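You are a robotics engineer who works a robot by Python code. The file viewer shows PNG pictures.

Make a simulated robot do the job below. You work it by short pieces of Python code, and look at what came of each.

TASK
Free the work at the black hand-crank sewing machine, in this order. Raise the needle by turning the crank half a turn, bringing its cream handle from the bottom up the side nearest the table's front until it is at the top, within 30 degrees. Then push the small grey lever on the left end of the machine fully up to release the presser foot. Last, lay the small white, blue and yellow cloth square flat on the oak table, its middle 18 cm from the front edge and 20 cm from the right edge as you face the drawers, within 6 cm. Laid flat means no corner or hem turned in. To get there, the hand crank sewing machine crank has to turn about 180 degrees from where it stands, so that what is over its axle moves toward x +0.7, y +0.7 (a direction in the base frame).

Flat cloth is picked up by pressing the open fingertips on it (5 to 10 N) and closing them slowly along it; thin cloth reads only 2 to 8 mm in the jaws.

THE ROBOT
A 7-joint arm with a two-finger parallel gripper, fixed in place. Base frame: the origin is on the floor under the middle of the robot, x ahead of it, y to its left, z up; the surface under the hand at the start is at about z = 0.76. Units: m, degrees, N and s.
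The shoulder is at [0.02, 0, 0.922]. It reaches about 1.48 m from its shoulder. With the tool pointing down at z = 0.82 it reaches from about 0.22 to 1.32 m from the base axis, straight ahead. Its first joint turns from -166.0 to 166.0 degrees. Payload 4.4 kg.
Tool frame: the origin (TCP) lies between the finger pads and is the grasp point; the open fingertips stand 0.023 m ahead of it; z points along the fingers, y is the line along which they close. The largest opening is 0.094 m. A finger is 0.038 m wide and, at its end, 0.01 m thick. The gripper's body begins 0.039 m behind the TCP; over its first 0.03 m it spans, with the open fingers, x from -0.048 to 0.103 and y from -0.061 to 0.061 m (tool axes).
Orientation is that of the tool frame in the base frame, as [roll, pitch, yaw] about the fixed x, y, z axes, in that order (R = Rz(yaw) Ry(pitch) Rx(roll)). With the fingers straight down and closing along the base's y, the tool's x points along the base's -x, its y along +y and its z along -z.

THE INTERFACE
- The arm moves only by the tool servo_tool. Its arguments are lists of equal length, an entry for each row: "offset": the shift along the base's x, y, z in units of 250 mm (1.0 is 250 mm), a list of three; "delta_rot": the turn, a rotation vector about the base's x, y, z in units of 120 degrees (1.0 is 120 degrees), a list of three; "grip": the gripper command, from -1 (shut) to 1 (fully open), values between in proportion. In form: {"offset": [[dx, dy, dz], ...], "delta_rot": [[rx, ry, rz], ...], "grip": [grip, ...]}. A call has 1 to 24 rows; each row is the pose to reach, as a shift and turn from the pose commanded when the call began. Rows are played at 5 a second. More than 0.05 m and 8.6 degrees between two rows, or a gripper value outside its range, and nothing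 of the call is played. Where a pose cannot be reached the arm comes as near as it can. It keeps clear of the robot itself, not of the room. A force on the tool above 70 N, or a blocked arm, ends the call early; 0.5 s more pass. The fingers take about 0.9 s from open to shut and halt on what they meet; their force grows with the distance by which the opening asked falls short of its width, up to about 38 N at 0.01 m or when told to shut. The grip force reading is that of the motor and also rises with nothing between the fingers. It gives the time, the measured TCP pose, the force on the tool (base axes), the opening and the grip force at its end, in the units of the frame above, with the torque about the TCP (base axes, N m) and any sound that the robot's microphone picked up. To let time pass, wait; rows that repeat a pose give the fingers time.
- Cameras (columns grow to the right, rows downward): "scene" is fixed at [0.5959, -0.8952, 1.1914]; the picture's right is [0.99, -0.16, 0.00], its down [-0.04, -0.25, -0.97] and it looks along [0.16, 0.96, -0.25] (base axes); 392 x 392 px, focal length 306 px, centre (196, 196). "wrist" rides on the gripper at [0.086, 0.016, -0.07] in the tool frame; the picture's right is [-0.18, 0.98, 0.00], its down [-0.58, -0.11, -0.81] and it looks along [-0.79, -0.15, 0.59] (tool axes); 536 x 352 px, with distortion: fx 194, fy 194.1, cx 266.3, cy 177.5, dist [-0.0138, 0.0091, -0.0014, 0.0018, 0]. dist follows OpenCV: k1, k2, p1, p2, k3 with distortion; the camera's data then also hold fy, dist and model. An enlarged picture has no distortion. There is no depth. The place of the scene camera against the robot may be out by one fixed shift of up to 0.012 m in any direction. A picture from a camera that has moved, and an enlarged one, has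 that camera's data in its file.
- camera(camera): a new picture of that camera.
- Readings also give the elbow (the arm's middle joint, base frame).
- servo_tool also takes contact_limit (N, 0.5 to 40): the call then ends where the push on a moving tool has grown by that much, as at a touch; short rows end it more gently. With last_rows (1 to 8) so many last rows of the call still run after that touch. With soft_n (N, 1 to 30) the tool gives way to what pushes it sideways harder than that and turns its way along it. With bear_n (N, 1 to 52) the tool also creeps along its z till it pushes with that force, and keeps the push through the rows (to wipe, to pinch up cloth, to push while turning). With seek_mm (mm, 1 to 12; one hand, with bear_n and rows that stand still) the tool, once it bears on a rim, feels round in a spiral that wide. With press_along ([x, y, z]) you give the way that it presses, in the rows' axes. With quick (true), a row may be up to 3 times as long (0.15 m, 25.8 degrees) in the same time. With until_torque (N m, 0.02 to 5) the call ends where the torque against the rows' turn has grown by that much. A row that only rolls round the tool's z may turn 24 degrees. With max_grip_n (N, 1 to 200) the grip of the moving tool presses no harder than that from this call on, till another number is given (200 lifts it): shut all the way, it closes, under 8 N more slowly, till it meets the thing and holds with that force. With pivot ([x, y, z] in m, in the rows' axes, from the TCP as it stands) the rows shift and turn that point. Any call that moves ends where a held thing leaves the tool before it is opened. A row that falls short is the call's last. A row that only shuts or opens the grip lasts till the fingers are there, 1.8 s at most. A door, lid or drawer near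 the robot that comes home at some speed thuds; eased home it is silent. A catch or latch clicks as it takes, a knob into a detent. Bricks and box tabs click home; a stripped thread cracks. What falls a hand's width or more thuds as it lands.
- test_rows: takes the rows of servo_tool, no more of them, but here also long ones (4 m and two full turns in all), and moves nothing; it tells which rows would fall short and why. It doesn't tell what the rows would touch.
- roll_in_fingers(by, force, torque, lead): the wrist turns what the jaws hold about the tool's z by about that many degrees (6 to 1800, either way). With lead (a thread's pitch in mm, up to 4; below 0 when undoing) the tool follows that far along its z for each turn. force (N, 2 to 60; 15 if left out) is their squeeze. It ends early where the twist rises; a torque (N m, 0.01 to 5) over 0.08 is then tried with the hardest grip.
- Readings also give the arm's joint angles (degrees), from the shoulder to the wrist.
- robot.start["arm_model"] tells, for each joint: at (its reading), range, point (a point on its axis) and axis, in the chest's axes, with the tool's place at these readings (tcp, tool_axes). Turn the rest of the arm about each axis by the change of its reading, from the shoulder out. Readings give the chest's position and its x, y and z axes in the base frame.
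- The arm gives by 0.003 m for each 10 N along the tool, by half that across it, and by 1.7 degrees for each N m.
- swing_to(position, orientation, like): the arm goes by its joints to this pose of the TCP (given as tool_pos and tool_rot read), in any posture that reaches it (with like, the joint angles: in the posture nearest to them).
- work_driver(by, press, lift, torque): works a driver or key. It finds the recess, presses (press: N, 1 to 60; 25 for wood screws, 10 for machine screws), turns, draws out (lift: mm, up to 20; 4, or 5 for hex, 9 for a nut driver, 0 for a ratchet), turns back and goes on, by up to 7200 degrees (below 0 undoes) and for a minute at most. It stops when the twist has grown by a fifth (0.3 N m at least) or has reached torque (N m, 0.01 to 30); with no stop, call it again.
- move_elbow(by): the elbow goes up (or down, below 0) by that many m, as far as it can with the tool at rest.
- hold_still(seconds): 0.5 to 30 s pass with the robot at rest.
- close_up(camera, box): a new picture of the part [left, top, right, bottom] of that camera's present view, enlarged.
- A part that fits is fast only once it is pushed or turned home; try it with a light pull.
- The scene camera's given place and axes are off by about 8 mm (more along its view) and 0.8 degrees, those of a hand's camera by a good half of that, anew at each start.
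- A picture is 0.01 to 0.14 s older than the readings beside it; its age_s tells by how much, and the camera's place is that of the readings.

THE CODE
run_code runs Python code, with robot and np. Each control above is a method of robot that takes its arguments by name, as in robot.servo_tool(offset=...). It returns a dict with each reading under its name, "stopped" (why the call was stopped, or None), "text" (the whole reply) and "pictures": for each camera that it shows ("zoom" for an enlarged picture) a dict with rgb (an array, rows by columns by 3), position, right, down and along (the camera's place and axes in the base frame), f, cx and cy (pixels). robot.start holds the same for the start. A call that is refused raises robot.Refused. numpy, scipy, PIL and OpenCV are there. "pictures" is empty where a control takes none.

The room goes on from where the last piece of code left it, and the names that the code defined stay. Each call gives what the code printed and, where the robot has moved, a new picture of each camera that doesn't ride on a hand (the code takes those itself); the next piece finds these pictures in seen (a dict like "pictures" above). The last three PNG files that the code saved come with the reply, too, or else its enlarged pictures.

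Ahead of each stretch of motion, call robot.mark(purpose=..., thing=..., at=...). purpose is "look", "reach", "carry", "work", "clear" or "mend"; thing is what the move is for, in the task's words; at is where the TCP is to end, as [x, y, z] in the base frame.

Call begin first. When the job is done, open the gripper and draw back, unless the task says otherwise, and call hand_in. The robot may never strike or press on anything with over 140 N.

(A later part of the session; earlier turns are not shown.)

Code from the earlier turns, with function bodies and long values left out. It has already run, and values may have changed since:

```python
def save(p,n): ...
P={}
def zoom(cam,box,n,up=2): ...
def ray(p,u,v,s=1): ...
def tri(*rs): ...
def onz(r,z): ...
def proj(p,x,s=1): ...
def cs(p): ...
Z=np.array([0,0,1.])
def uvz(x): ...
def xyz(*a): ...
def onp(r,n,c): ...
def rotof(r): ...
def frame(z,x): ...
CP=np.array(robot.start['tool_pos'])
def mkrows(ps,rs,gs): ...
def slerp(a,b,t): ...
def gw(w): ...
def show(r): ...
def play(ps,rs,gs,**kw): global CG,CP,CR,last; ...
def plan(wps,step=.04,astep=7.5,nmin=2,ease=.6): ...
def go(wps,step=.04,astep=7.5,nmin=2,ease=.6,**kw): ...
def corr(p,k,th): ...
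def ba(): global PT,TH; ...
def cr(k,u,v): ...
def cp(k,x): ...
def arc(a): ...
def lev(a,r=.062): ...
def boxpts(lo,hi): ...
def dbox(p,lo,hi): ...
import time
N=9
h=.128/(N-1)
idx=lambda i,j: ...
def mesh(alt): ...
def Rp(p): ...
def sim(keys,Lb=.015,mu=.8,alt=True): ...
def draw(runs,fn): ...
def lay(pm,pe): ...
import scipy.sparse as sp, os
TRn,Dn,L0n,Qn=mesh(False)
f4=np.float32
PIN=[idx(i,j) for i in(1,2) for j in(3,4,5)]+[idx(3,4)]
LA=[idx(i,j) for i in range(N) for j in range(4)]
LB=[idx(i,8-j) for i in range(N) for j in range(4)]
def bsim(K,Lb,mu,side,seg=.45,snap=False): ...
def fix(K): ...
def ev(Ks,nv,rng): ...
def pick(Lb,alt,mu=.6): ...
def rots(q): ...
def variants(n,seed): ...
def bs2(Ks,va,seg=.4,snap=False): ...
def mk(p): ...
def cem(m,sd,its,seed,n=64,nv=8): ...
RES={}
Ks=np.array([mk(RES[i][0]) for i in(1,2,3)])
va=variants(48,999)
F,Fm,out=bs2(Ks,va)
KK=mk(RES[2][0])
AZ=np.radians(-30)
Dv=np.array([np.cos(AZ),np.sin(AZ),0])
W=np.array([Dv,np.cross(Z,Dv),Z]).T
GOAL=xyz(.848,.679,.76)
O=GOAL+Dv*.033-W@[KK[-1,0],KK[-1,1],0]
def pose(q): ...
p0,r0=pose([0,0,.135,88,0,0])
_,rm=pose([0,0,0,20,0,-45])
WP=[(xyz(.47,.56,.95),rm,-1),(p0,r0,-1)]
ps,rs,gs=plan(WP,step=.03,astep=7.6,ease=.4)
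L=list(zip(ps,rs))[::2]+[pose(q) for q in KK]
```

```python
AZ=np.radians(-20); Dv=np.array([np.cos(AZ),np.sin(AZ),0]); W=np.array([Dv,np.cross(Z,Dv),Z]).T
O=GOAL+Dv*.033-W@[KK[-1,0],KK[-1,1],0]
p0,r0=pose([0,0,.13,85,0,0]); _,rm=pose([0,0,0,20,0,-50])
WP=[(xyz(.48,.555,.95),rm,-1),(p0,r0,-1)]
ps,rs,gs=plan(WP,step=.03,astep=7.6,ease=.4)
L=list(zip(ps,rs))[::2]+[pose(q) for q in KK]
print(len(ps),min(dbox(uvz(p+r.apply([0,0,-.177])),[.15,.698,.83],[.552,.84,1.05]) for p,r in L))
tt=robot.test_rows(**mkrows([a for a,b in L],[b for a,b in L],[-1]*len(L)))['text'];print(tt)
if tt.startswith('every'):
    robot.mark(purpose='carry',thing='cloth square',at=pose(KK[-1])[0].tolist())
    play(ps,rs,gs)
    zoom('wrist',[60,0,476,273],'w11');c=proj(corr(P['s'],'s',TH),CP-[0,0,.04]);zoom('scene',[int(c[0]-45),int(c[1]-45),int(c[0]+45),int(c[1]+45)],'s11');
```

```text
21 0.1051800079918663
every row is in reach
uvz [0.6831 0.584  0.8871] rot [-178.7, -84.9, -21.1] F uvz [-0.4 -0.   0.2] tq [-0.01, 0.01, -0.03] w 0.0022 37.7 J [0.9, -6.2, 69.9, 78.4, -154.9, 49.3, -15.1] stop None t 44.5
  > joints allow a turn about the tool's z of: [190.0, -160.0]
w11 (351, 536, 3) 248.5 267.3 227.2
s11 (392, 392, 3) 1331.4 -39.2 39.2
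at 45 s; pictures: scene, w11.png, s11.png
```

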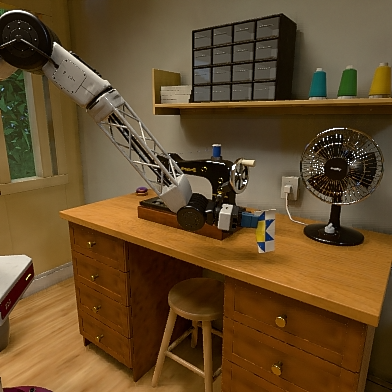

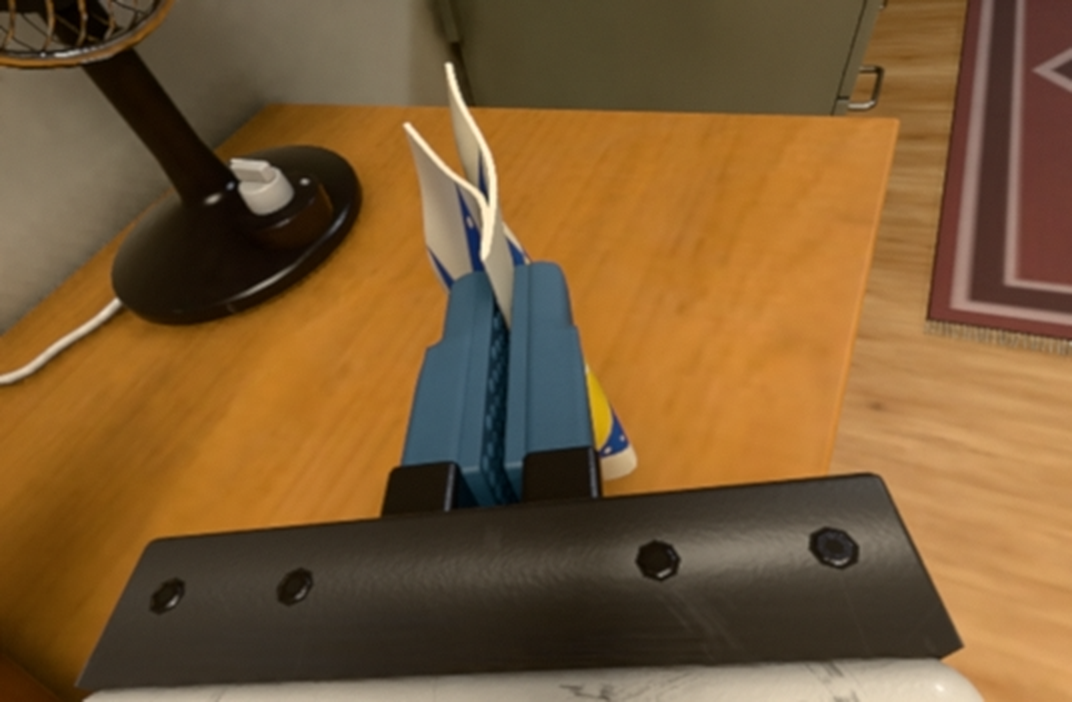

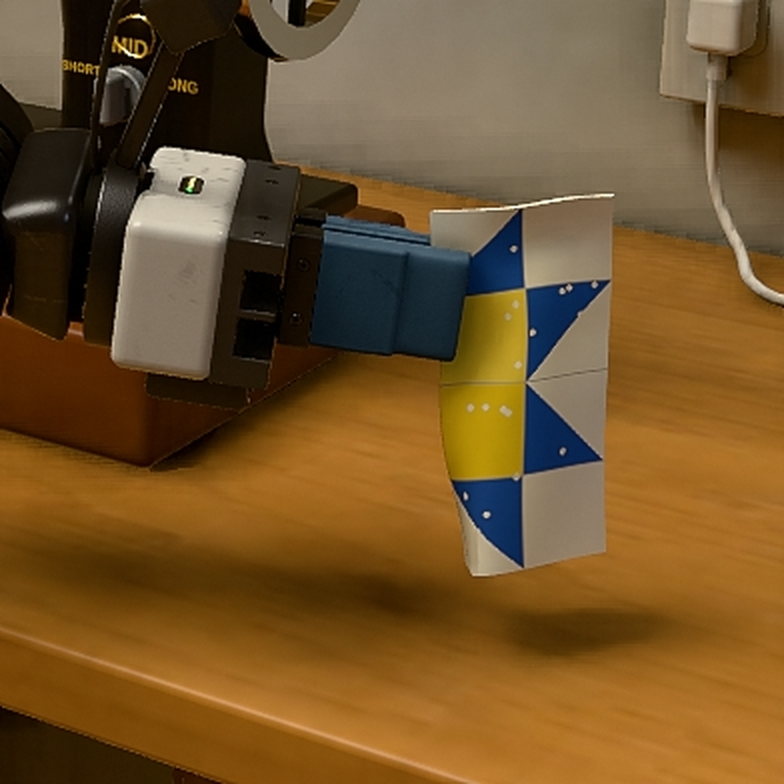

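```python
zoom('wrist',[170,10,400,200],'w11z');zoom('scene',[240,200,305,275],'s11z')
lo=lambda x:(1000*(W.T@(x-O))).round()
print('tcp',lo(np.array(last['tool_pos'])))
for n,a,b in [('F',(613,195),(448,63)),('ridge bottom',(476,574),(630,470)),('ridge top',(431,212),(486,258)),('q',(609,282),(480,160))]: x,e=tri(cr('s11',*a),cr('w11',*b));print(n,lo(x),e)
xf=tri(cr('s11',613,195),cr('w11',448,63))[0]
for y in np.arange(-.04,.031,.01):
    x=onp(cr('s11',606,552),W[:,1],O@W[:,1]+y);print(lo(x),np.linalg.norm(x-xf).round(4))
print('other F',lo(onz(cr('w11',406,124),xf[2])))
print('table corner',uvz(onz(cr('w11',899,119),.76)),uvz(onz(cr('w11',830,470),.76)),uvz(tri(cr('w11',899,119),cr('s_FR',628,618))[0]),'fan',uvz(onz(cr('w11',330,258),.76)))
```

```text
w11z (351, 536, 3) 357.4 234.0 309.1
s11z (392, 392, 3) 1597.7 -203.8 -20.9
tcp [ -1.   2. 127.]
F [ 69.  11. 165.] [0.0006, 0.0006]
ridge bottom [ 31. -23.  35.] [0.0011, 0.0011]
ridge top [  9.   1. 158.] [0.0011, 0.0011]
q [ 71.   9. 137.] [0.0045, 0.0045]
[ 71. -40.  54.] 0.1213
[ 72. -30.  50.] 0.1217
[ 73. -20.  45.] 0.123
[ 74. -10.  41.] 0.1253
[75. -0. 37.] 0.1285
[76. 10. 32.] 0.1325
[76. 20. 28.] 0.1372
[77. 30. 23.] 0.1427
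other F [ 47.  18. 165.]
table corner [1.0471 0.5016 0.76  ] [0.769 0.501 0.76 ] [1.0479 0.5013 0.7591] fan [0.8416 0.848  0.76  ]
at 45 s; pictures: w11z.png, s11z.png
```

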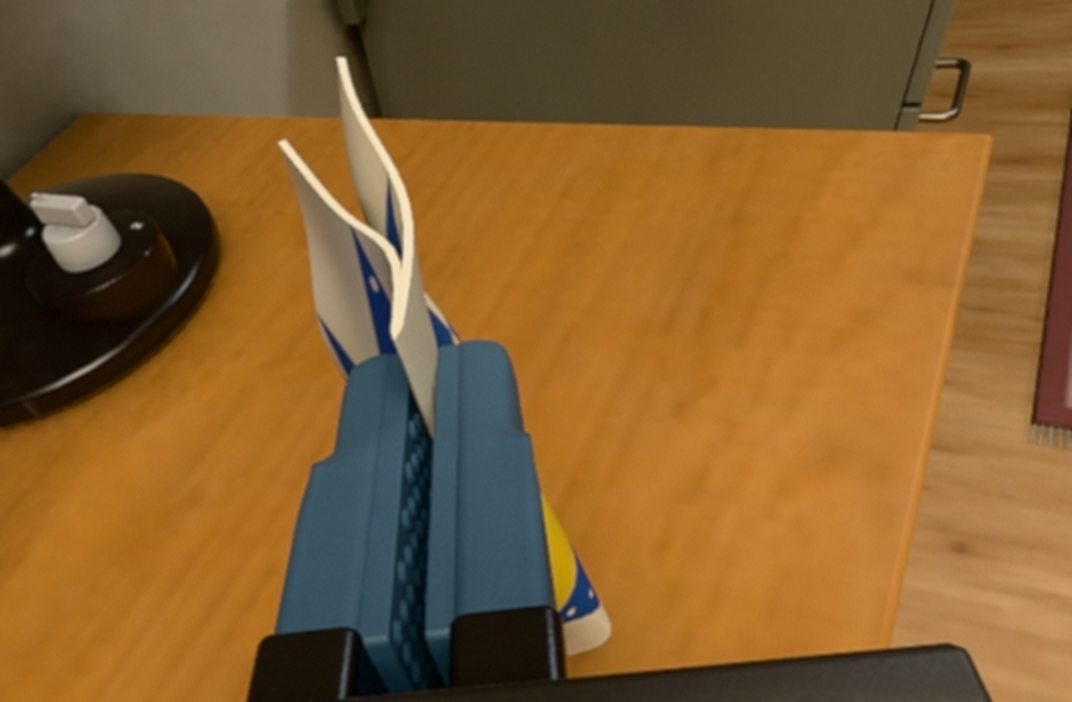

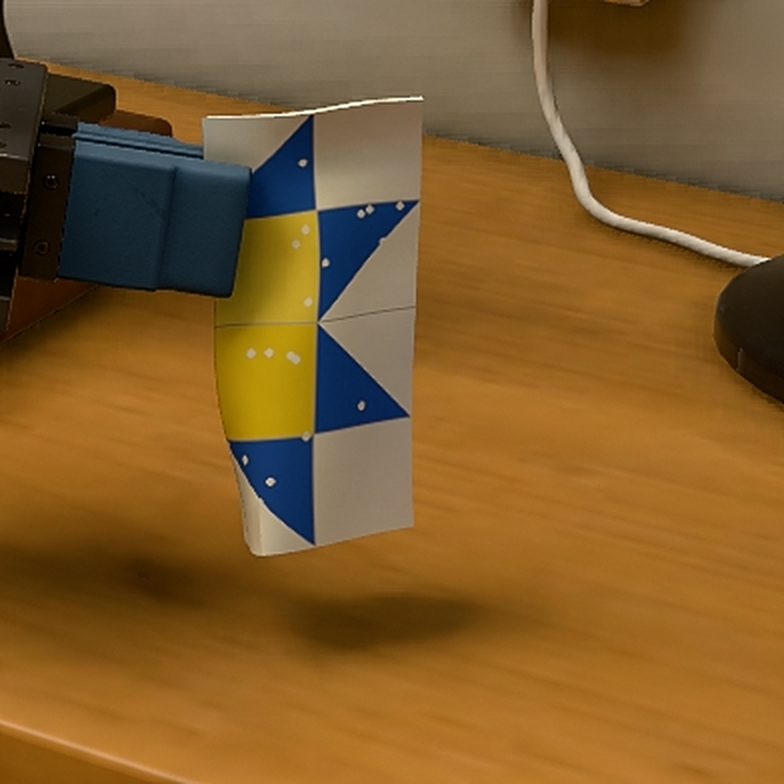

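```python
MS={}
for nm,alt in(('a',False),('c',True)):
    TR,D,L0,Q=mesh(alt);MS[nm]=(TR,D,L0,Q)
mir=[idx(i,8-j) for i in range(N) for j in range(N)];TR,D,L0,Q=MS['a'];MS['b']=(np.array(mir)[TR][:,::-1],D[:,mir],L0,Q[np.ix_(mir,mir)])
MS={k:(TR,sp.csr_matrix(D.astype(f4)),sp.csr_matrix(D.T.astype(f4)),L0.astype(f4)[:,None],sp.csr_matrix(np.where(abs(Q)<1e-6,0,Q).astype(f4))) for k,(TR,D,L0,Q) in MS.items()}
def step(x,v,m,kb,k,mu,dt=1e-3):
    TR,Ds,DT,L,Qs=m;B=x.shape[2]
    e=(Ds@x.reshape(81,-1)).reshape(-1,3,B);l=np.sqrt(e[:,0]**2+e[:,1]**2+e[:,2]**2);e*=(k*(1-L/l))[:,None]
    v=v-dt*((DT@e.reshape(len(e),-1)).reshape(81,3,B)+(Qs@(x+.001*v).reshape(81,-1)).reshape(81,3,B)*kb+7*v);v[:,2]-=9.81*dt
    dn=np.maximum(0,-(x[:,2]/dt+v[:,2]));v[:,2]+=dn;v[:,:2]*=np.maximum(0,1-mu*dn/(np.sqrt(v[:,0]**2+v[:,1]**2)+1e-9))[:,None]
    xn=x+dt*v;d=xn[LB]-xn[LA];c=np.clip(.002-d[:,1],0,.0003)*.5*((d*d).sum(1)<.012**2);xn[LB,1]+=c;xn[LA,1]-=c;return xn
ob={0:(69,11,165),8:(57,21,161),72:(75,0,37),75:(31,-23,35),4:(9,1,158)}
xi=np.array([[.008+abs(j-4)*h*.995+i*h*.1,.002+np.sign(j-4)*.001,.158-i*h*.995+abs(j-4)*h*.1] for i in range(N) for j in range(N)])
ENS={}
for nm,m in MS.items():
    Lb,dg=[a.ravel() for a in np.meshgrid([.015,.017,.019,.021,.023,.026,.029],[1,.1])];B=len(Lb)
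    x=np.repeat(xi[:,:,None],B,2).astype(f4);v=0*x;kb=(Lb**3*9.81/h**2).astype(f4);k=(1.6e5*np.where(m[3]>h*1.2,dg[None],1)).astype(f4)
    for n in range(2500):
        xn=step(x,v,m,kb,k,f4(.5));xn[PIN]=xi[PIN][:,:,None]
        if n<1000:
            for q,t in ob.items(): xn[q]+=.003*(np.array(t,f4)[:,None]/1000-xn[q])
        v=(xn-x)/f4(1e-3);x=xn
    ENS[nm]=(Lb,dg,x)
    for b in range(B): print(nm,Lb[b],dg[b],round(np.mean([np.linalg.norm(x[q,:,b]*1000-t) for q,t in ob.items()]),1),[(1000*x[q,:,b]).round().astype(int).tolist() for q in(0,8,72,75,80)])
```

```text
a 0.015 1.0 43.1 [[72, -4, 123], [15, -4, 94], [59, -19, 24], [17, 3, 30], [56, -4, 24]]
a 0.017 1.0 25.5 [[69, 28, 145], [37, 39, 111], [67, -8, 26], [20, -12, 31], [65, 3, 25]]
a 0.019 1.0 21.2 [[70, 25, 148], [51, 41, 123], [68, -7, 26], [22, -12, 30], [67, 9, 26]]
a 0.021 1.0 16.5 [[71, 22, 151], [64, 36, 139], [70, -6, 27], [24, -11, 30], [68, 16, 27]]
a 0.023 1.0 29.1 [[66, -28, 156], [66, -26, 146], [66, -28, 28], [24, -5, 30], [67, 23, 29]]
a 0.026 1.0 25.6 [[69, -22, 158], [71, -17, 150], [67, -31, 30], [26, -8, 30], [69, 28, 30]]
a 0.029 1.0 20.3 [[69, -21, 160], [72, 15, 158], [68, -35, 32], [28, -9, 30], [66, 39, 32]]
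a 0.015 0.1 39.2 [[56, 38, 125], [16, 28, 100], [51, -5, 15], [9, -17, 32], [50, 7, 14]]
a 0.017 0.1 34.6 [[62, 34, 131], [32, 36, 105], [54, -6, 16], [10, -16, 31], [48, 12, 14]]
a 0.019 0.1 30.1 [[66, 30, 136], [44, 40, 113], [56, -6, 17], [12, -16, 31], [47, 16, 14]]
a 0.021 0.1 25.3 [[69, 25, 140], [56, 38, 123], [59, -6, 18], [15, -16, 31], [47, 20, 15]]
a 0.023 0.1 19.8 [[73, 12, 145], [66, 30, 136], [63, -12, 20], [16, -14, 30], [48, 27, 17]]
a 0.026 0.1 25.6 [[73, -15, 149], [70, -11, 138], [62, -26, 21], [17, -11, 30], [51, 31, 19]]
a 0.029 0.1 21.9 [[72, -15, 150], [72, 12, 144], [63, -31, 24], [19, -13, 30], [50, 37, 22]]
c 0.015 1.0 53.3 [[11, 4, 95], [12, 6, 95], [51, -25, 24], [21, 11, 31], [53, -13, 24]]
c 0.017 1.0 36.3 [[31, 36, 108], [33, 39, 109], [63, -17, 27], [18, -15, 32], [68, 1, 26]]
c 0.019 1.0 28.4 [[48, 42, 124], [53, 44, 130], [63, -18, 27], [18, -16, 32], [69, 10, 27]]
c 0.021 1.0 21.1 [[61, 37, 139], [62, 39, 145], [65, -15, 27], [20, -16, 32], [68, 19, 28]]
c 0.023 1.0 16.7 [[67, 30, 146], [67, 32, 153], [68, -15, 28], [22, -14, 31], [68, 26, 29]]
c 0.026 1.0 17.4 [[72, -13, 159], [72, 18, 159], [68, -30, 31], [24, -12, 31], [68, 34, 31]]
c 0.029 1.0 18.4 [[71, -16, 159], [71, 20, 159], [66, -34, 32], [25, -12, 31], [66, 39, 32]]
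c 0.015 0.1 55.1 [[10, 4, 95], [9, 6, 95], [47, -13, 15], [12, 13, 31], [45, 3, 14]]
c 0.017 0.1 44.1 [[25, 34, 104], [31, 38, 106], [47, -17, 16], [6, -14, 33], [53, 10, 15]]
c 0.019 0.1 38.7 [[38, 40, 113], [45, 43, 119], [48, -17, 16], [6, -16, 33], [53, 16, 16]]
c 0.021 0.1 32.9 [[50, 40, 123], [56, 42, 130], [50, -17, 17], [8, -17, 32], [53, 21, 17]]
c 0.023 0.1 27.1 [[61, 34, 131], [64, 36, 138], [54, -17, 18], [10, -16, 32], [53, 26, 18]]
c 0.026 0.1 20.5 [[74, 8, 144], [73, 17, 146], [58, -24, 21], [14, -13, 31], [56, 31, 21]]
c 0.029 0.1 22.2 [[73, -10, 148], [73, 14, 148], [57, -32, 23], [15, -12, 31], [57, 36, 23]]
b 0.015 1.0 32.3 [[17, 27, 101], [71, 26, 137], [65, -10, 26], [20, -16, 31], [69, 9, 26]]
b 0.017 1.0 27.0 [[22, 41, 120], [57, 43, 152], [61, -9, 25], [19, -25, 33], [56, 30, 24]]
b 0.019 1.0 22.8 [[42, 44, 133], [61, 40, 152], [63, -13, 26], [20, -23, 33], [61, 29, 26]]
b 0.021 1.0 18.9 [[58, 38, 142], [63, 37, 154], [66, -16, 28], [21, -21, 32], [63, 32, 27]]
b 0.023 1.0 16.4 [[66, 30, 146], [66, 32, 156], [68, -19, 29], [22, -18, 31], [66, 33, 28]]
b 0.026 1.0 14.7 [[71, 21, 150], [69, 26, 158], [69, -24, 30], [23, -16, 31], [67, 35, 30]]
b 0.029 1.0 17.0 [[72, -11, 158], [69, 25, 160], [66, -35, 32], [23, -16, 31], [68, 39, 32]]
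b 0.015 0.1 43.7 [[16, 25, 99], [69, 21, 123], [45, -17, 15], [5, -9, 32], [57, 8, 16]]
b 0.017 0.1 38.8 [[19, 34, 106], [69, 29, 137], [45, -18, 15], [4, -15, 33], [60, 13, 17]]
b 0.019 0.1 35.5 [[30, 39, 113], [67, 32, 142], [45, -20, 15], [5, -17, 33], [59, 20, 18]]
b 0.021 0.1 32.2 [[44, 39, 120], [68, 31, 144], [46, -22, 16], [5, -17, 33], [59, 24, 19]]
b 0.023 0.1 28.2 [[56, 33, 128], [70, 26, 146], [49, -23, 17], [7, -15, 32], [60, 26, 20]]
b 0.026 0.1 23.4 [[70, 15, 138], [73, 19, 149], [51, -27, 19], [9, -12, 31], [62, 30, 21]]
b 0.029 0.1 23.6 [[72, -8, 144], [72, 19, 150], [50, -33, 22], [10, -11, 31], [63, 35, 24]]
at 45 s; pictures: none, as the robot has not moved
```

```python
DT_=3.33e-4;KS=1.5e6
xi=np.array([[.008+abs(j-4)*h*.993+i*h*.12,.002+np.sign(j-4)*.001,.158-i*h*.993+abs(j-4)*h*.12] for i in range(N) for j in range(N)])
ENS={}
for nm,m in MS.items():
    Lb=np.array([.011,.013,.015,.017,.019,.021,.023,.026]);B=len(Lb)
    x=np.repeat(xi[:,:,None],B,2);v=0*x;kb=(Lb**3*9.81/h**2)
    for n in range(7500):
        xn=step(x,v,m,kb,KS,.5,DT_);xn[PIN]=xi[PIN][:,:,None]
        if n<3000:
            for q,t in ob.items(): xn[q]+=.0004*(np.array(t)[:,None]/1000-xn[q])
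        v=(xn-x)/DT_;x=xn
    ENS[nm]=(Lb,x.copy())
    c0=np.array([-.001,.002,.127]);l0=(xi[PIN]-c0)@rots(np.array([[0,0,0,85,0,0.]]))[0]
    for n in range(7500):
        xn=step(x,v,m,kb,KS,.5,DT_);xn[PIN]=(c0+l0@rots(np.array([[0,0,0,85-96*min(1,n/4000),0,0.]]))[0].T)[:,:,None]
        if 1000<n<5000: xn[76,1]+=.0002*(.05-xn[76,1])
        v=(xn-x)/DT_;x=xn
    for b in range(B):
        y=ENS[nm][1];print(nm,Lb[b],round(np.mean([np.linalg.norm(y[q,:,b]*1000-t) for q,t in ob.items()]),1),[(1000*y[q,:,b]).round().astype(int).tolist() for q in(0,8,72,75,80)],'|',[(1000*(x[q,:,b]-c0)).round().astype(int).tolist() for q in(80,78,36)])
print('real',ob,'| (-30,48,-87) (-40,55,-57) (-25,-33,-73)')
```

```text
a 0.011 48.4 [[9, 2, 124], [7, 4, 97], [28, -15, 33], [39, -2, 33], [60, 45, 35]] | [[-23, -12, -114], [-36, 11, -96], [-2, -43, -61]]
a 0.013 41.8 [[22, 47, 154], [11, -12, 98], [49, 33, 30], [39, -7, 33], [34, 44, 29]] | [[-39, 20, -111], [-24, 38, -90], [-20, -32, -69]]
a 0.015 23.4 [[60, 31, 157], [8, 11, 98], [68, 5, 32], [33, -22, 35], [74, 28, 35]] | [[-40, 21, -110], [-28, 41, -88], [-12, -29, -72]]
a 0.017 19.8 [[63, 29, 159], [13, 41, 127], [72, 11, 33], [36, -18, 34], [79, 20, 35]] | [[-29, 27, -110], [-23, 45, -84], [-29, -28, -70]]
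a 0.019 14.6 [[68, 21, 161], [24, 49, 142], [78, 3, 34], [35, -17, 34], [77, 26, 35]] | [[-29, 30, -109], [-23, 47, -83], [-29, -26, -71]]
a 0.021 20.7 [[64, -26, 164], [69, 20, 163], [72, -34, 37], [34, -6, 33], [82, 25, 38]] | [[-33, 33, -107], [-29, 50, -80], [-29, -25, -72]]
a 0.023 19.1 [[67, -19, 165], [71, 15, 165], [76, -32, 38], [35, -7, 33], [81, 30, 39]] | [[-42, 36, -104], [-39, 51, -76], [-30, -23, -73]]
a 0.026 18.0 [[69, -14, 165], [71, 14, 165], [78, -32, 39], [37, -9, 33], [80, 34, 39]] | [[-67, 53, -86], [-72, 52, -55], [-27, -30, -71]]
c 0.011 47.3 [[18, -10, 95], [5, 2, 99], [56, 33, 31], [39, -5, 33], [25, 28, 26]] | [[-19, 21, -109], [-26, 41, -84], [-28, -28, -69]]
c 0.013 54.4 [[30, -17, 98], [22, -11, 95], [41, 43, 31], [34, -2, 32], [31, 46, 30]] | [[-23, 24, -108], [-22, 43, -82], [-28, -27, -70]]
c 0.015 41.4 [[13, -6, 97], [10, -3, 97], [70, 16, 32], [37, -14, 34], [56, 44, 33]] | [[-20, 32, -107], [-19, 48, -80], [-31, -25, -72]]
c 0.017 28.7 [[39, 43, 122], [26, 45, 117], [77, -15, 35], [33, -21, 35], [83, 14, 37]] | [[-24, 34, -106], [-23, 50, -79], [-31, -24, -73]]
c 0.019 8.7 [[68, 24, 159], [67, 26, 162], [79, -5, 35], [35, -16, 34], [73, 33, 36]] | [[-28, 37, -105], [-29, 52, -77], [-31, -24, -73]]
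c 0.021 9.3 [[70, 19, 160], [69, 21, 164], [81, -10, 36], [36, -14, 34], [75, 34, 37]] | [[-34, 39, -104], [-35, 53, -75], [-31, -23, -73]]
c 0.023 16.4 [[70, -14, 165], [69, 18, 165], [78, -31, 38], [35, -12, 33], [78, 35, 39]] | [[-41, 41, -102], [-43, 53, -72], [-31, -22, -74]]
c 0.026 17.2 [[69, -14, 165], [69, 18, 165], [76, -35, 39], [35, -13, 34], [76, 39, 39]] | [[-57, 48, -94], [-62, 53, -63], [-32, -19, -74]]
b 0.011 52.6 [[19, 16, 97], [-9, 11, 116], [31, -32, 28], [38, -1, 33], [18, 26, 26]] | [[-25, 25, -111], [-44, 34, -87], [-27, -23, -74]]
b 0.013 35.4 [[16, 25, 112], [-19, 22, 143], [71, -10, 33], [31, -27, 36], [13, 36, 27]] | [[-29, 27, -111], [-45, 38, -85], [-27, -24, -74]]
b 0.015 25.9 [[15, 32, 121], [29, 53, 154], [74, 2, 33], [36, -22, 36], [24, 46, 30]] | [[-36, 31, -109], [-42, 47, -82], [-27, -25, -73]]
b 0.017 19.8 [[30, 43, 141], [42, 48, 160], [75, 4, 33], [36, -20, 35], [49, 46, 32]] | [[-38, 31, -108], [-45, 46, -81], [-26, -25, -74]]
b 0.019 13.8 [[51, 39, 149], [55, 40, 162], [78, -7, 35], [34, -21, 35], [64, 41, 34]] | [[-42, 32, -107], [-48, 47, -79], [-28, -24, -74]]
b 0.021 11.3 [[62, 31, 154], [62, 33, 163], [80, -11, 36], [34, -19, 34], [69, 39, 36]] | [[-47, 33, -105], [-52, 46, -77], [-29, -24, -74]]
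b 0.023 10.2 [[68, 21, 159], [68, 23, 164], [81, -16, 37], [35, -16, 34], [76, 35, 37]] | [[-54, 32, -103], [-58, 45, -74], [-30, -23, -74]]
b 0.026 14.9 [[71, -10, 165], [69, 19, 165], [80, -30, 39], [35, -16, 34], [78, 36, 39]] | [[-64, 32, -98], [-67, 42, -69], [-31, -20, -75]]
real {0: (69, 11, 165), 8: (57, 21, 161), 72: (75, 0, 37), 75: (31, -23, 35), 4: (9, 1, 158)} | (-30,48,-87) (-40,55,-57) (-25,-33,-73)
at 45 s; pictures: none, as the robot has not moved
```

```python
K0=np.array([-.001,.002,.127,85,0,0]);LOC3=((xi[PIN]-K0[:3])@rots(K0[None])[0])
gi,gj=np.divmod(np.arange(81),9);pa,pb=np.triu_indices(81,1);kp=(np.hypot(gi[pa]-gi[pb],abs(gj[pa]-4)-abs(gj[pb]-4))>=2.8);pa,pb=pa[kp],pb[kp]
def bs3(Ks,nm,Lb,mu,x0,seg=.3,snap=False):
    m=MS[nm];nv=len(Lb);K=np.repeat(Ks,nv,0);tl=lambda a:np.tile(a,len(Ks)).astype(f4);nk=K.shape[1]
    PP=[(np.einsum('bij,pj->pib',rots(K[:,i]*(1-t)+K[:,min(i+1,nk-1)]*t),LOC3)+(K[:,i,:3]*(1-t)+K[:,min(i+1,nk-1),:3]*t).T).astype(f4) for i in range(nk) for t in(0,.25,.5,.75)]
    x=np.ascontiguousarray(np.tile(x0,(1,1,len(Ks))).astype(f4));v=0*x;kb=tl(Lb**3*9.81/h**2);mu=tl(mu);ns=int(seg/DT_);n1=ns*(nk-1);out=[]
    for n in range(n1+900):
        xn=step(x,v,m,kb,KS,mu,DT_)
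        if n<n1: t=4*n/ns;i=int(t);xn[PIN]=PP[i]+(PP[i+1]-PP[i])*(t-i)
        v=(xn-x)/DT_;x=xn
        if n and n%ns==0 and n<=n1: out.append(x)
    out.append(x);TR=m[0]
    def ar(x): a=x[TR[:,1]]-x[TR[:,0]];b=x[TR[:,2]]-x[TR[:,0]];return (-(a[:,0]*b[:,1]-a[:,1]*b[:,0]).sum(0)/2/.128**2).reshape(len(Ks),nv)
    pen=sum(np.minimum(3,(((o[pa]-o[pb])**2).sum(1)<.009**2).sum(0)) for o in out).reshape(len(Ks),nv)
    return ar(x),(ar(out[-3])+ar(out[-4])+ar(out[-5]))/3 if len(out)>4 else 0,pen,out
SEL={'a':[3,4,4],'c':[4,5],'b':[3,4,5]}
def ev3(Ks,seed,rep=1):
    g=np.random.default_rng(seed);R=[]
    for nm,s in SEL.items():
        s=s*rep;R.append(bs3(Ks,nm,ENS[nm][0][s]*g.uniform(.95,1.03,len(s)),g.permutation(np.linspace(.55,1.,len(s)))+g.uniform(-.1,.1,len(s)),ENS[nm][1][:,:,s]))
    return [np.hstack([r[i] for r in R]) for i in range(3)]+[R]
Z3=np.array([.098,.085,.073,.061,.05,.041,.033,.027])
def mk3(p):
    f=lambda a,n=8:np.interp(np.linspace(0,1,n),np.linspace(0,1,len(a)),a)
    s=np.cumsum(np.r_[0,f(p[0:5],7)]*.012);y=np.cumsum(np.r_[0,f(p[5:10],7)]*.01)
    pi=np.r_[np.clip(f(p[10:14],7)*25,-30,100),0];ro=np.r_[np.clip(f(p[14:17],7)*12,-35,35),0];pi[6]=np.clip(pi[6],-20,30);ro[6]*=.5
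    c,sn=np.cos(np.radians(pi)),np.sin(np.radians(pi));z=np.maximum.reduce([Z3+np.r_[.015,.007,np.zeros(6)]*np.clip((85-pi[0])/35,0,1),.085-.177*c,.015+.048*sn-.039*c,.004+.023*c+.019*abs(sn)])
    return np.vstack([K0,np.array([s,y,z,pi,ro,0*z]).T])
def cem3(m,sd,its,seed,n=56):
    g=np.random.default_rng(seed)
    for it in range(its):
        Ps=m+sd*g.normal(size=(n,17));Ps[0]=m;F,Fm,pen,_=ev3(np.array([mk3(p) for p in Ps]),seed*100+it)
        sc=np.nan_to_num((F+.5*(F>.97)+.7*Fm-.03*pen).mean(1));el=np.argsort(-sc)[:9];m=Ps[el].mean(0);sd=.6*sd+.4*Ps[el].std(0)+.02
        print(seed,F[0].round(2),'pop',(F>.97).mean().round(2),'best',F[el[0]].round(2))
    print(m.round(1));return m,sd
t0=time.time();RES[4]=cem3(np.r_[2,2.4,2.5,2.5,1.7,1,.6,0,-.3,0,3,2,1.6,1.2,0,-.5,-.5],np.ones(17)*.9,4,4);print(time.time()-t0)
```

```text
4 [0.02 0.52 0.44 0.14 0.08 0.5  0.3  0.5 ] pop 0.05 best [0.03 0.52 0.51 0.25 1.   0.42 0.71 1.  ]
4 [0.03 0.27 0.27 0.37 0.57 0.76 0.45 0.43] pop 0.06 best [0.47 0.64 0.27 0.51 1.   0.52 1.   1.  ]
4 [0.52 0.02 0.01 0.5  0.25 0.76 0.75 0.14] pop 0.09 best [0.16 0.01 0.25 0.8  1.   0.94 0.73 0.98]
4 [0.01 0.47 0.03 0.75 1.   0.45 0.5  0.22] pop 0.1 best [0.2  0.16 0.22 0.51 1.   0.78 1.   0.95]
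[ 2.8  2.   2.2  2.   2.3  1.1  1.2 -0.1 -0.2 -0.4  3.9  1.3  1.3  1.2
  0.1 -0.6 -1. ]
63.586166858673096
at 45 s; pictures: none, as the robot has not moved
```

```python
RES[4]=cem3(*RES[4],4,5)
```

```text
5 [0.45 0.98 0.98 0.26 1.   0.75 1.   0.69] pop 0.14 best [0.98 0.98 0.98 0.51 0.12 0.78 1.   0.73]
5 [0.44 0.34 0.27 0.02 0.43 0.4  1.   1.  ] pop 0.13 best [0.4  1.   0.98 0.02 0.01 1.   1.   0.51]
5 [0.41 0.15 0.33 0.33 0.02 0.96 0.82 0.63] pop 0.18 best [1.   1.   0.51 0.02 1.   0.24 0.9  1.  ]
5 [1.   1.   0.98 0.85 0.02 0.75 0.78 1.  ] pop 0.22 best [1.   1.   1.   0.51 1.   1.   0.5  1.  ]
[ 3.4  2.7  2.2  2.3  2.3  1.   1.2 -1.  -1.5 -0.8  4.7  0.9  1.1  0.7
  0.1 -0.5 -1. ]
at 45 s; pictures: none, as the robot has not moved
```

```python
RES[5]=cem3(np.r_[0,0,1.5,2,1,.5,.3,0,0,0,1.2,0,.5,1.2,0,0,0],np.ones(17)*.9,4,6)
```

```text
6 [0.01 0.27 0.01 0.02 0.94 0.16 0.27 0.28] pop 0.04 best [0.15 0.17 0.14 0.02 1.   1.   0.84 0.02]
6 [0.03 0.2  0.19 0.25 0.94 1.   0.16 0.22] pop 0.06 best [0.01 0.02 0.02 0.27 1.   0.19 1.   1.  ]
6 [0.21 0.49 0.86 0.23 1.   0.19 0.35 0.14] pop 0.06 best [0.75 0.75 0.8  0.02 1.   0.59 0.02 0.28]
6 [ 0.16  0.03  0.16  0.05  0.82  0.47 -0.13  1.  ] pop 0.04 best [0.71 0.03 0.75 0.77 1.   0.14 0.02 1.  ]
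[ 1.   0.8  2.4  3.1  1.1 -0.4 -0.6 -0.2  0.4 -0.1  1.2  0.8 -0.3  2.2
 -0.8  0.5  0.3]
at 45 s; pictures: none, as the robot has not moved
```

```python
Kb=mk3(RES[4][0]);print(Kb);F,Fm,pen,R=ev3(Kb[None],77);print(F,pen)
draw([([o[:,:,j] for o in r[3]],MS[nm][0]) for nm,r in zip(SEL,R) for j in range(len(SEL[nm]))],'sim.png')
Ks=[];lab=[]
for pm in(100,115,130):
  for ds in(.015,.03,.045):
    for ly in(0,.5):
      for zl in(.075,.06,.045):
        zc=.098*np.cos(np.radians(pm-64))+.012
        zz=np.r_[max(zc,zl+.015),zl,zl-.005,min(zl,.058),min(zl,.05),.041,.033,.027];pp=[pm,pm-8,80,50,35,30,20,0];s=np.cumsum([0,ds,ds,ds,.025,.025,.02,.02])
        Ks.append(np.vstack([K0,np.array([s,ly*np.minimum(s,2*ds),zz,pp,0*s,0*s]).T]));lab.append((pm,ds,ly,zl))
F,Fm,pen,R=ev3(np.array(Ks),5)
for l,f in zip(lab,F):print(l,f.round(2),(f>.97).sum())
```

```text
[[ -0.001    0.002    0.127   85.       0.       0.    ]
 [  0.       0.       0.1157 100.       1.6186   0.    ]
 [  0.0402   0.0103   0.085   69.041   -0.7808   0.    ]
 [  0.075    0.0215   0.073   21.4568  -3.1803   0.    ]
 [  0.105    0.0261   0.061   24.9462  -5.5797   0.    ]
 [  0.1309   0.0165   0.05    28.4355  -7.5759   0.    ]
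 [  0.1582   0.003    0.041   23.1437  -9.5722   0.    ]
 [  0.186   -0.0099   0.033   17.8519  -5.7842   0.    ]
 [  0.2138  -0.0181   0.027    0.       0.       0.    ]]
[[0.7338 0.881  0.2548 0.0082 1.     0.5737 0.805  0.5435]] [[10 13  4 13  0  4  0  8]]
(100, 0.015, 0, 0.075) [0.17 0.   0.16 0.77 0.36 0.36 0.72 0.67] 0
(100, 0.015, 0, 0.06) [0.11 0.1  0.13 0.68 0.51 0.5  0.5  0.3 ] 0
(100, 0.015, 0, 0.045) [0.15 0.06 0.66 0.3  0.63 0.25 0.59 0.98] 1
(100, 0.015, 0.5, 0.075) [ 0.09  0.25 -0.05  0.45  0.5   0.47  0.18  0.19] 0
(100, 0.015, 0.5, 0.06) [0.67 0.41 0.07 0.62 1.   0.52 0.27 0.33] 1
(100, 0.015, 0.5, 0.045) [0.14 0.48 0.25 0.36 0.58 0.3  0.13 0.36] 0
(100, 0.03, 0, 0.075) [0.25 0.08 0.48 0.19 0.25 0.5  0.45 0.56] 0
(100, 0.03, 0, 0.06) [0.1  0.02 0.53 0.59 0.25 0.24 0.25 0.11] 0
(100, 0.03, 0, 0.045) [-0.14  0.23  0.34  0.32  0.36  0.47  0.16  0.49] 0
(100, 0.03, 0.5, 0.075) [0.5  0.09 0.39 0.94 0.5  0.58 0.31 0.16] 0
(100, 0.03, 0.5, 0.06) [0.27 0.   0.25 0.24 0.5  0.5  0.2  0.24] 0
(100, 0.03, 0.5, 0.045) [0.25 0.01 0.58 0.51 0.06 0.32 0.25 0.5 ] 0
(100, 0.045, 0, 0.075) [0.3  0.25 0.3  0.3  0.34 0.53 0.5  0.25] 0
(100, 0.045, 0, 0.06) [0.21 0.28 0.26 0.42 0.5  0.25 0.18 0.19] 0
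(100, 0.045, 0, 0.045) [0.34 0.12 0.32 0.24 0.71 0.25 0.09 0.25] 0
(100, 0.045, 0.5, 0.075) [0.25 0.33 0.25 0.25 0.5  0.5  0.5  0.26] 0
(100, 0.045, 0.5, 0.06) [0.16 0.26 0.29 0.27 0.96 0.5  0.19 0.16] 0
(100, 0.045, 0.5, 0.045) [0.52 0.44 0.29 0.25 0.86 0.5  0.5  0.25] 0
(115, 0.015, 0, 0.075) [0.22 0.05 0.13 0.16 0.08 0.69 0.53 0.5 ] 0
(115, 0.015, 0, 0.06) [0.37 0.5  0.72 0.61 0.5  0.51 0.47 0.5 ] 0
(115, 0.015, 0, 0.045) [0.09 0.5  0.1  0.38 0.56 0.43 0.55 0.5 ] 0
(115, 0.015, 0.5, 0.075) [0.52 0.35 0.77 0.19 1.   0.25 0.75 0.85] 1
(115, 0.015, 0.5, 0.06) [0.71 0.12 0.38 0.62 0.89 0.37 0.36 0.24] 0
(115, 0.015, 0.5, 0.045) [0.46 0.64 0.09 0.34 0.63 1.   0.62 0.25] 1
(115, 0.03, 0, 0.075) [0.4  0.18 0.01 0.28 0.5  0.31 0.39 0.65] 0
(115, 0.03, 0, 0.06) [0.12 0.   0.62 0.7  0.7  0.55 0.18 0.15] 0
(115, 0.03, 0, 0.045) [0.12 0.33 0.06 0.39 0.33 0.2  0.25 0.15] 0
(115, 0.03, 0.5, 0.075) [0.66 1.   0.5  0.07 0.75 0.5  0.78 0.74] 1
(115, 0.03, 0.5, 0.06) [0.63 0.02 1.   0.25 0.25 0.5  0.23 0.26] 1
(115, 0.03, 0.5, 0.045) [0.1  0.13 0.81 0.32 0.5  0.34 0.09 0.23] 0
(115, 0.045, 0, 0.075) [0.09 0.89 0.76 0.25 0.5  0.64 0.21 0.5 ] 0
(115, 0.045, 0, 0.06) [0.5  0.25 0.25 0.25 0.5  0.23 0.18 0.26] 0
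(115, 0.045, 0, 0.045) [0.32 0.2  0.29 0.48 0.5  0.32 0.21 0.25] 0
(115, 0.045, 0.5, 0.075) [0.25 0.37 0.25 0.46 0.5  0.5  0.5  0.82] 0
(115, 0.045, 0.5, 0.06) [0.25 0.25 0.25 0.4  0.5  0.5  0.5  0.47] 0
(115, 0.045, 0.5, 0.045) [0.36 0.4  0.75 0.25 0.5  0.44 0.5  0.25] 0
(130, 0.015, 0, 0.075) [1.   0.   0.12 0.09 0.25 0.16 0.13 0.06] 1
(130, 0.015, 0, 0.06) [0.08 0.1  0.12 0.41 1.   0.51 0.48 0.38] 1
(130, 0.015, 0, 0.045) [ 0.1  -0.02  0.    0.32  0.48  0.34  0.2   0.31] 0
(130, 0.015, 0.5, 0.075) [ 0.63  0.18 -0.01  0.46  1.    0.41  0.38  0.04] 1
(130, 0.015, 0.5, 0.06) [ 0.37 -0.01  0.17  0.43  1.    0.05  0.45  0.5 ] 1
(130, 0.015, 0.5, 0.045) [0.11 0.13 0.07 0.18 0.01 0.32 0.67 0.36] 0
(130, 0.03, 0, 0.075) [0.33 0.25 0.16 0.51 0.5  0.86 0.12 0.29] 0
(130, 0.03, 0, 0.06) [0.12 0.09 0.74 0.38 0.49 0.44 0.2  0.5 ] 0
(130, 0.03, 0, 0.045) [0.07 0.12 0.13 0.28 0.5  0.27 0.63 0.5 ] 0
(130, 0.03, 0.5, 0.075) [ 0.25 -0.25  0.    0.55  1.    0.48  0.21  0.43] 1
(130, 0.03, 0.5, 0.06) [0.2  0.25 0.5  0.43 0.42 0.5  0.46 0.25] 0
(130, 0.03, 0.5, 0.045) [-0.03  0.06  0.2   0.34  0.5   0.36  1.    0.18] 1
(130, 0.045, 0, 0.075) [0.25 0.31 0.19 0.5  0.5  0.5  0.18 0.5 ] 0
(130, 0.045, 0, 0.06) [0.26 0.12 0.5  0.8  0.5  0.25 0.25 0.5 ] 0
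(130, 0.045, 0, 0.045) [0.69 0.06 0.09 0.18 0.5  0.23 0.12 0.26] 0
(130, 0.045, 0.5, 0.075) [-0.04  0.07  0.22  0.87  1.    0.77  0.76  1.  ] 2
(130, 0.045, 0.5, 0.06) [0.25 0.28 0.45 0.78 0.39 0.42 0.5  0.7 ] 0
(130, 0.045, 0.5, 0.045) [0.38 0.37 0.36 0.38 0.5  0.5  0.5  0.22] 0
at 45 s; pictures: sim.png
```

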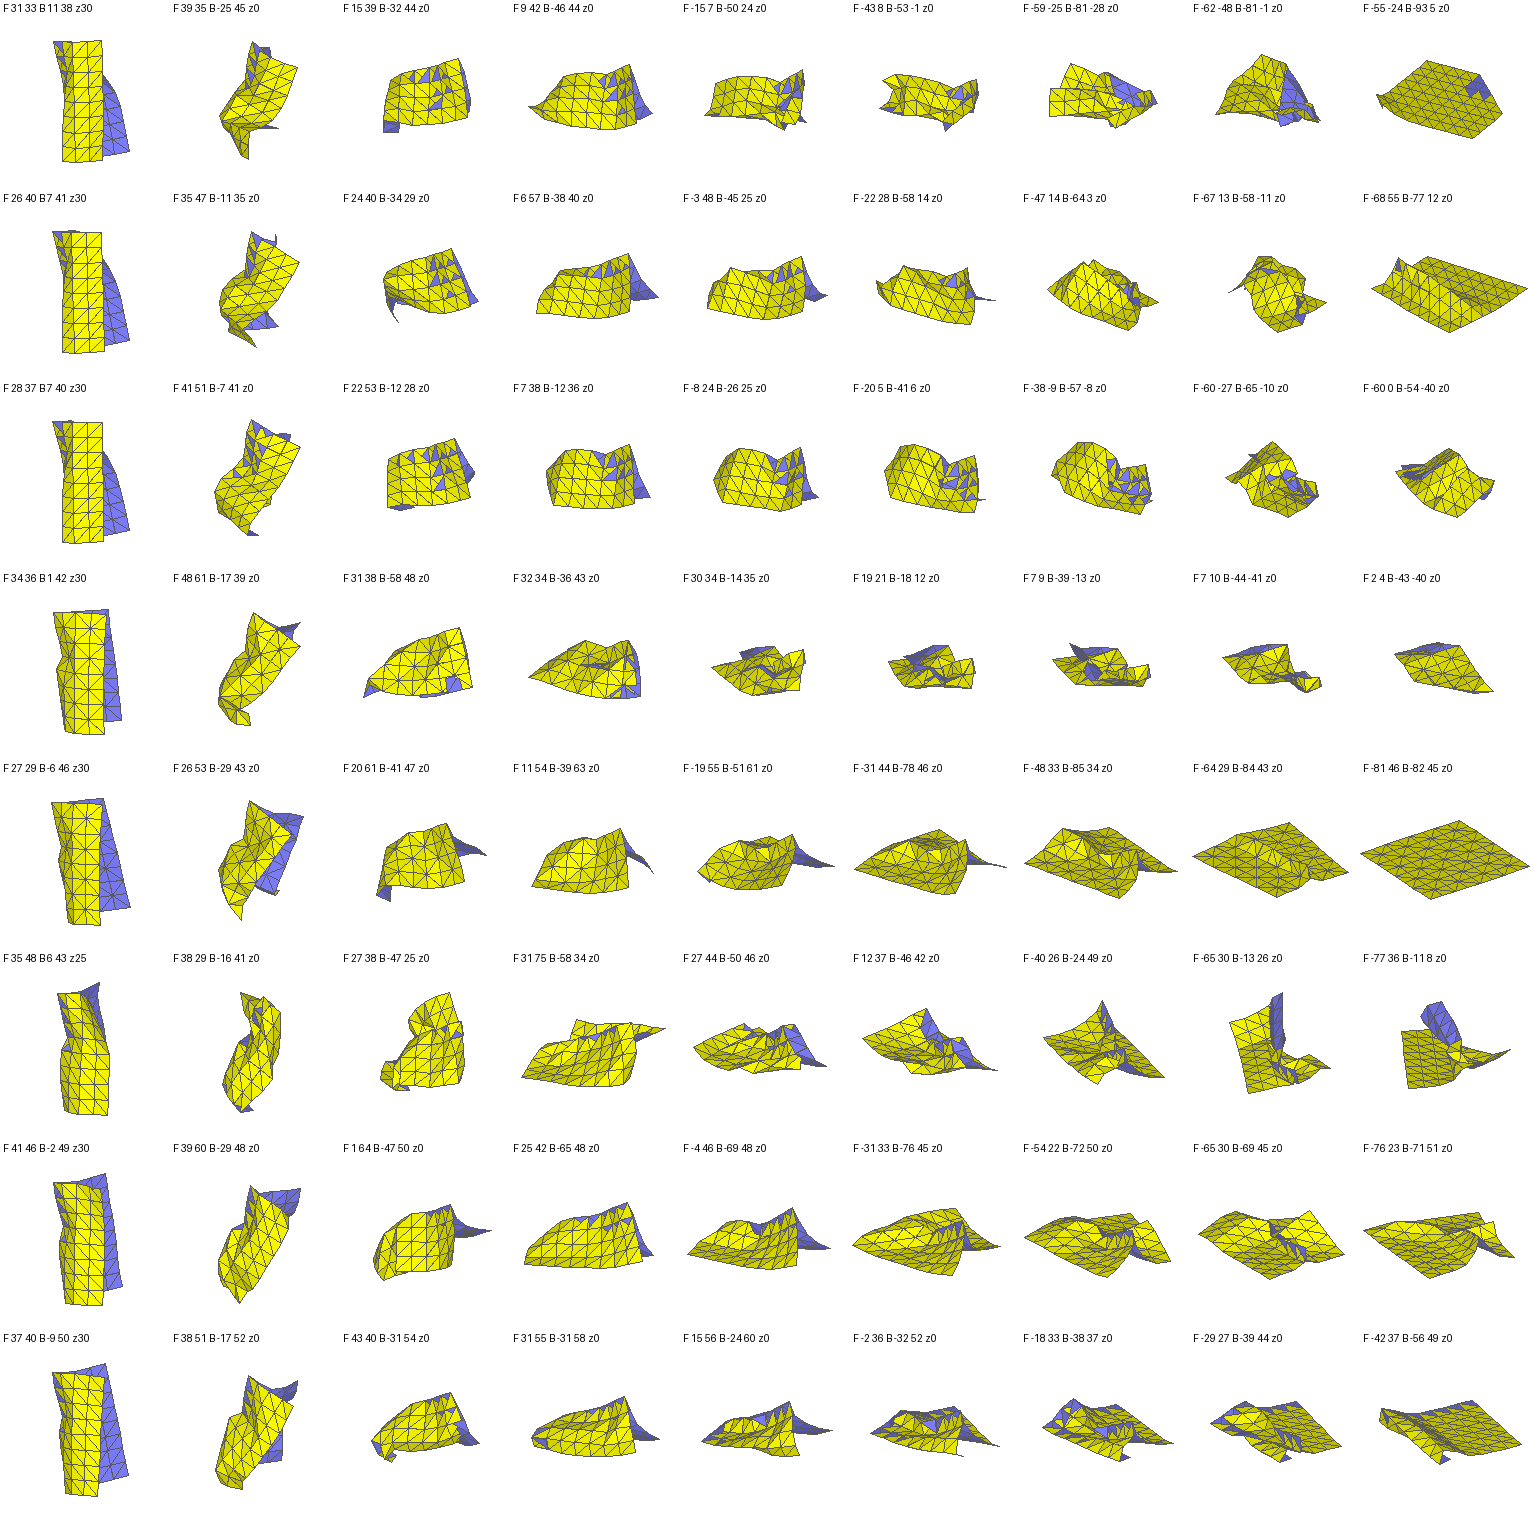

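```python
def step(x,v,m,kb,k,mu,dt=1e-3):
    TR,Ds,DT,L,Qs=m;B=x.shape[2]
    e=(Ds@(x+.3*dt*v).reshape(81,-1)).reshape(-1,3,B);l=np.sqrt(e[:,0]**2+e[:,1]**2+e[:,2]**2);e*=(k*(1-L/l))[:,None]
    v=v-dt*((DT@e.reshape(len(e),-1)).reshape(81,3,B)+(Qs@(x+.003*v).reshape(81,-1)).reshape(81,3,B)*kb+7*v);v[:,2]-=9.81*dt
    dn=np.maximum(0,-(x[:,2]/dt+v[:,2]));v[:,2]+=dn;v[:,:2]*=np.maximum(0,1-mu*dn/(np.sqrt(v[:,0]**2+v[:,1]**2)+1e-9))[:,None]
    xn=x+dt*v;d=xn[LB]-xn[LA];c=np.clip(.002-d[:,1],0,.001)*.01*((d*d).sum(1)<.012**2);xn[LB,1]+=c;xn[LA,1]-=c;return xn
SC=np.array([.012,.01,.007,14,10])
def mk4(p):
    q=p.reshape(-1,5)*SC;q[0,:2]=0;s,y=np.cumsum(q[:,:2],0).T;pi=np.clip(q[:,3],-25,102);ro=np.clip(q[:,4],-35,35)
    c,sn=np.cos(np.radians(pi)),np.sin(np.radians(pi));z=np.maximum.reduce([q[:,2],.083-.177*c,.015+.048*sn-.039*c,.004+.023*c+.019*abs(sn)])
    return np.vstack([K0,np.array([s,y,z,pi,ro,0*z]).T])
def cem4(m,sd,secs,seed,n=72):
    g=np.random.default_rng(seed);t0=time.time();it=0
    while time.time()-t0<secs:
        it+=1;Ps=m+sd*g.normal(size=(n,len(m)));Ps[0]=m;F,Fm,pen,_=ev3(np.array([mk4(p) for p in Ps]),seed*100+it)
        sc=np.nan_to_num((F+.5*(F>.97)-.04*pen).mean(1));el=np.argsort(-sc)[:14];m=Ps[el].mean(0);sd=np.maximum(.3,.7*sd+.3*Ps[el].std(0))
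        print(seed,F[0].round(2),'pop',(F>.97).mean().round(2),F.mean().round(2))
    print(mk4(m));return m,sd
m0=(np.array([[0,0,.116,100,0],[.04,.01,.085,69,0],[.035,.011,.073,22,-3],[.03,.005,.061,25,-5],[.005,0,.046,20,0],[-.005,0,.033,10,0]])/SC).ravel()
RES[6]=cem4(m0,np.ones(30)*.8,90,21)
```

```text
21 [0.4  0.45 0.61 0.15 0.5  0.43 0.2  0.78] pop 0.04 0.39
21 [0.56 0.98 0.95 0.62 0.25 0.38 0.7  0.59] pop 0.03 0.45
21 [0.72 1.   0.69 0.36 0.4  0.28 0.56 0.35] pop 0.07 0.46
21 [0.32 0.94 0.61 0.63 0.21 0.39 0.83 0.32] pop 0.06 0.5
21 [0.74 0.48 0.77 1.   0.76 0.76 0.94 0.68] pop 0.12 0.57
21 [0.8  0.98 0.81 0.63 0.51 0.53 1.   0.84] pop 0.15 0.61
[[ -0.001    0.002    0.127   85.       0.       0.    ]
 [  0.       0.       0.1204 102.       4.3156   0.    ]
 [  0.0446   0.0064   0.0898  66.9227  11.326    0.    ]
 [  0.0836   0.0199   0.0789  25.3756 -10.7704   0.    ]
 [  0.129    0.0262   0.0635  21.3373 -12.5829   0.    ]
 [  0.1483   0.0256   0.0475  27.934   -0.8019   0.    ]
 [  0.1528   0.0233   0.0372   3.9847  -2.5739   0.    ]]
at 45 s; pictures: none, as the robot has not moved
```

```python
RES[6]=cem4(*RES[6],90,22)
```

```text
22 [1.   1.   0.84 0.28 1.   0.39 0.85 1.  ] pop 0.12 0.59
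22 [1.   0.8  1.   0.68 0.32 0.36 0.8  1.  ] pop 0.11 0.6
22 [0.94 1.   1.   0.31 0.36 0.78 0.86 1.  ] pop 0.2 0.62
22 [1.   0.6  0.83 0.97 0.57 0.37 0.72 1.  ] pop 0.2 0.67
22 [0.63 0.86 0.98 1.   0.75 0.28 0.69 0.82] pop 0.12 0.62
22 [ 0.62  0.88  0.98  0.65  0.41 -0.01  1.    1.  ] pop 0.23 0.67
[[ -0.001    0.002    0.127   85.       0.       0.    ]
 [  0.       0.       0.1227 102.       3.3549   0.    ]
 [  0.051    0.0095   0.0901  70.7427  10.1871   0.    ]
 [  0.0921   0.0224   0.0822  21.084   -8.4889   0.    ]
 [  0.1425   0.0329   0.065   28.7997  -9.3475   0.    ]
 [  0.1756   0.0323   0.0507  22.2412   2.5765   0.    ]
 [  0.1782   0.0273   0.0361   0.6612  -2.2092   0.    ]]
at 45 s; pictures: none, as the robot has not moved
```

```python
RES[6]=cem4(*RES[6],80,23)
Kb=mk4(RES[6][0]);F,Fm,pen,R=ev3(Kb[None],78,rep=5);print(F.round(2),pen)
draw([([o[:,:,j] for o in r[3]],MS[nm][0]) for nm,r in zip(SEL,R) for j in range(len(SEL[nm]))],'sim.png')
```

```text
23 [ 0.71  0.98  0.88  1.    0.37 -0.23  1.    0.3 ] pop 0.19 0.65
23 [0.82 0.98 0.8  0.76 1.   0.75 0.85 0.51] pop 0.17 0.68
23 [0.98 1.   0.88 0.65 0.7  0.48 0.62 1.  ] pop 0.24 0.68
23 [1.   0.94 0.88 0.63 1.   1.   0.47 1.  ] pop 0.19 0.69
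23 [0.98 0.98 0.77 0.74 1.   0.39 0.79 0.82] pop 0.19 0.66
23 [0.79 0.81 1.   0.3  1.   0.2  1.   0.71] pop 0.26 0.72
[[ -0.001    0.002    0.127   85.       0.       0.    ]
 [  0.       0.       0.1257 102.       3.9922   0.    ]
 [  0.0512   0.0124   0.0914  67.862   12.1365   0.    ]
 [  0.0988   0.0255   0.0852  24.2175  -9.0514   0.    ]
 [  0.1548   0.0387   0.0652  21.1174  -8.6577   0.    ]
 [  0.1825   0.0348   0.0501  20.4401  -3.3088   0.    ]
 [  0.1861   0.032    0.0352  -9.9516  -2.2986   0.    ]]
[[0.88 0.86 0.75 1.   1.   0.68 0.83 0.84 1.   0.89 0.87 1.   0.89 1.
  0.92 0.42 1.   0.36 1.   0.75 0.83 1.   0.77 0.83 0.71 0.64 1.   1.
  0.38 0.66 0.7  0.77 0.87 1.   0.06 1.   0.71 0.86 0.24 1.  ]] [[0 0 2 0 0 2 0 0 0 0 0 1 1 0 0 6 0 6 0 7 0 0 0 0 0 4 0 0 6 0 0 5 0 0 1 0
  0 0 5 0]]
at 45 s; pictures: sim.png
```

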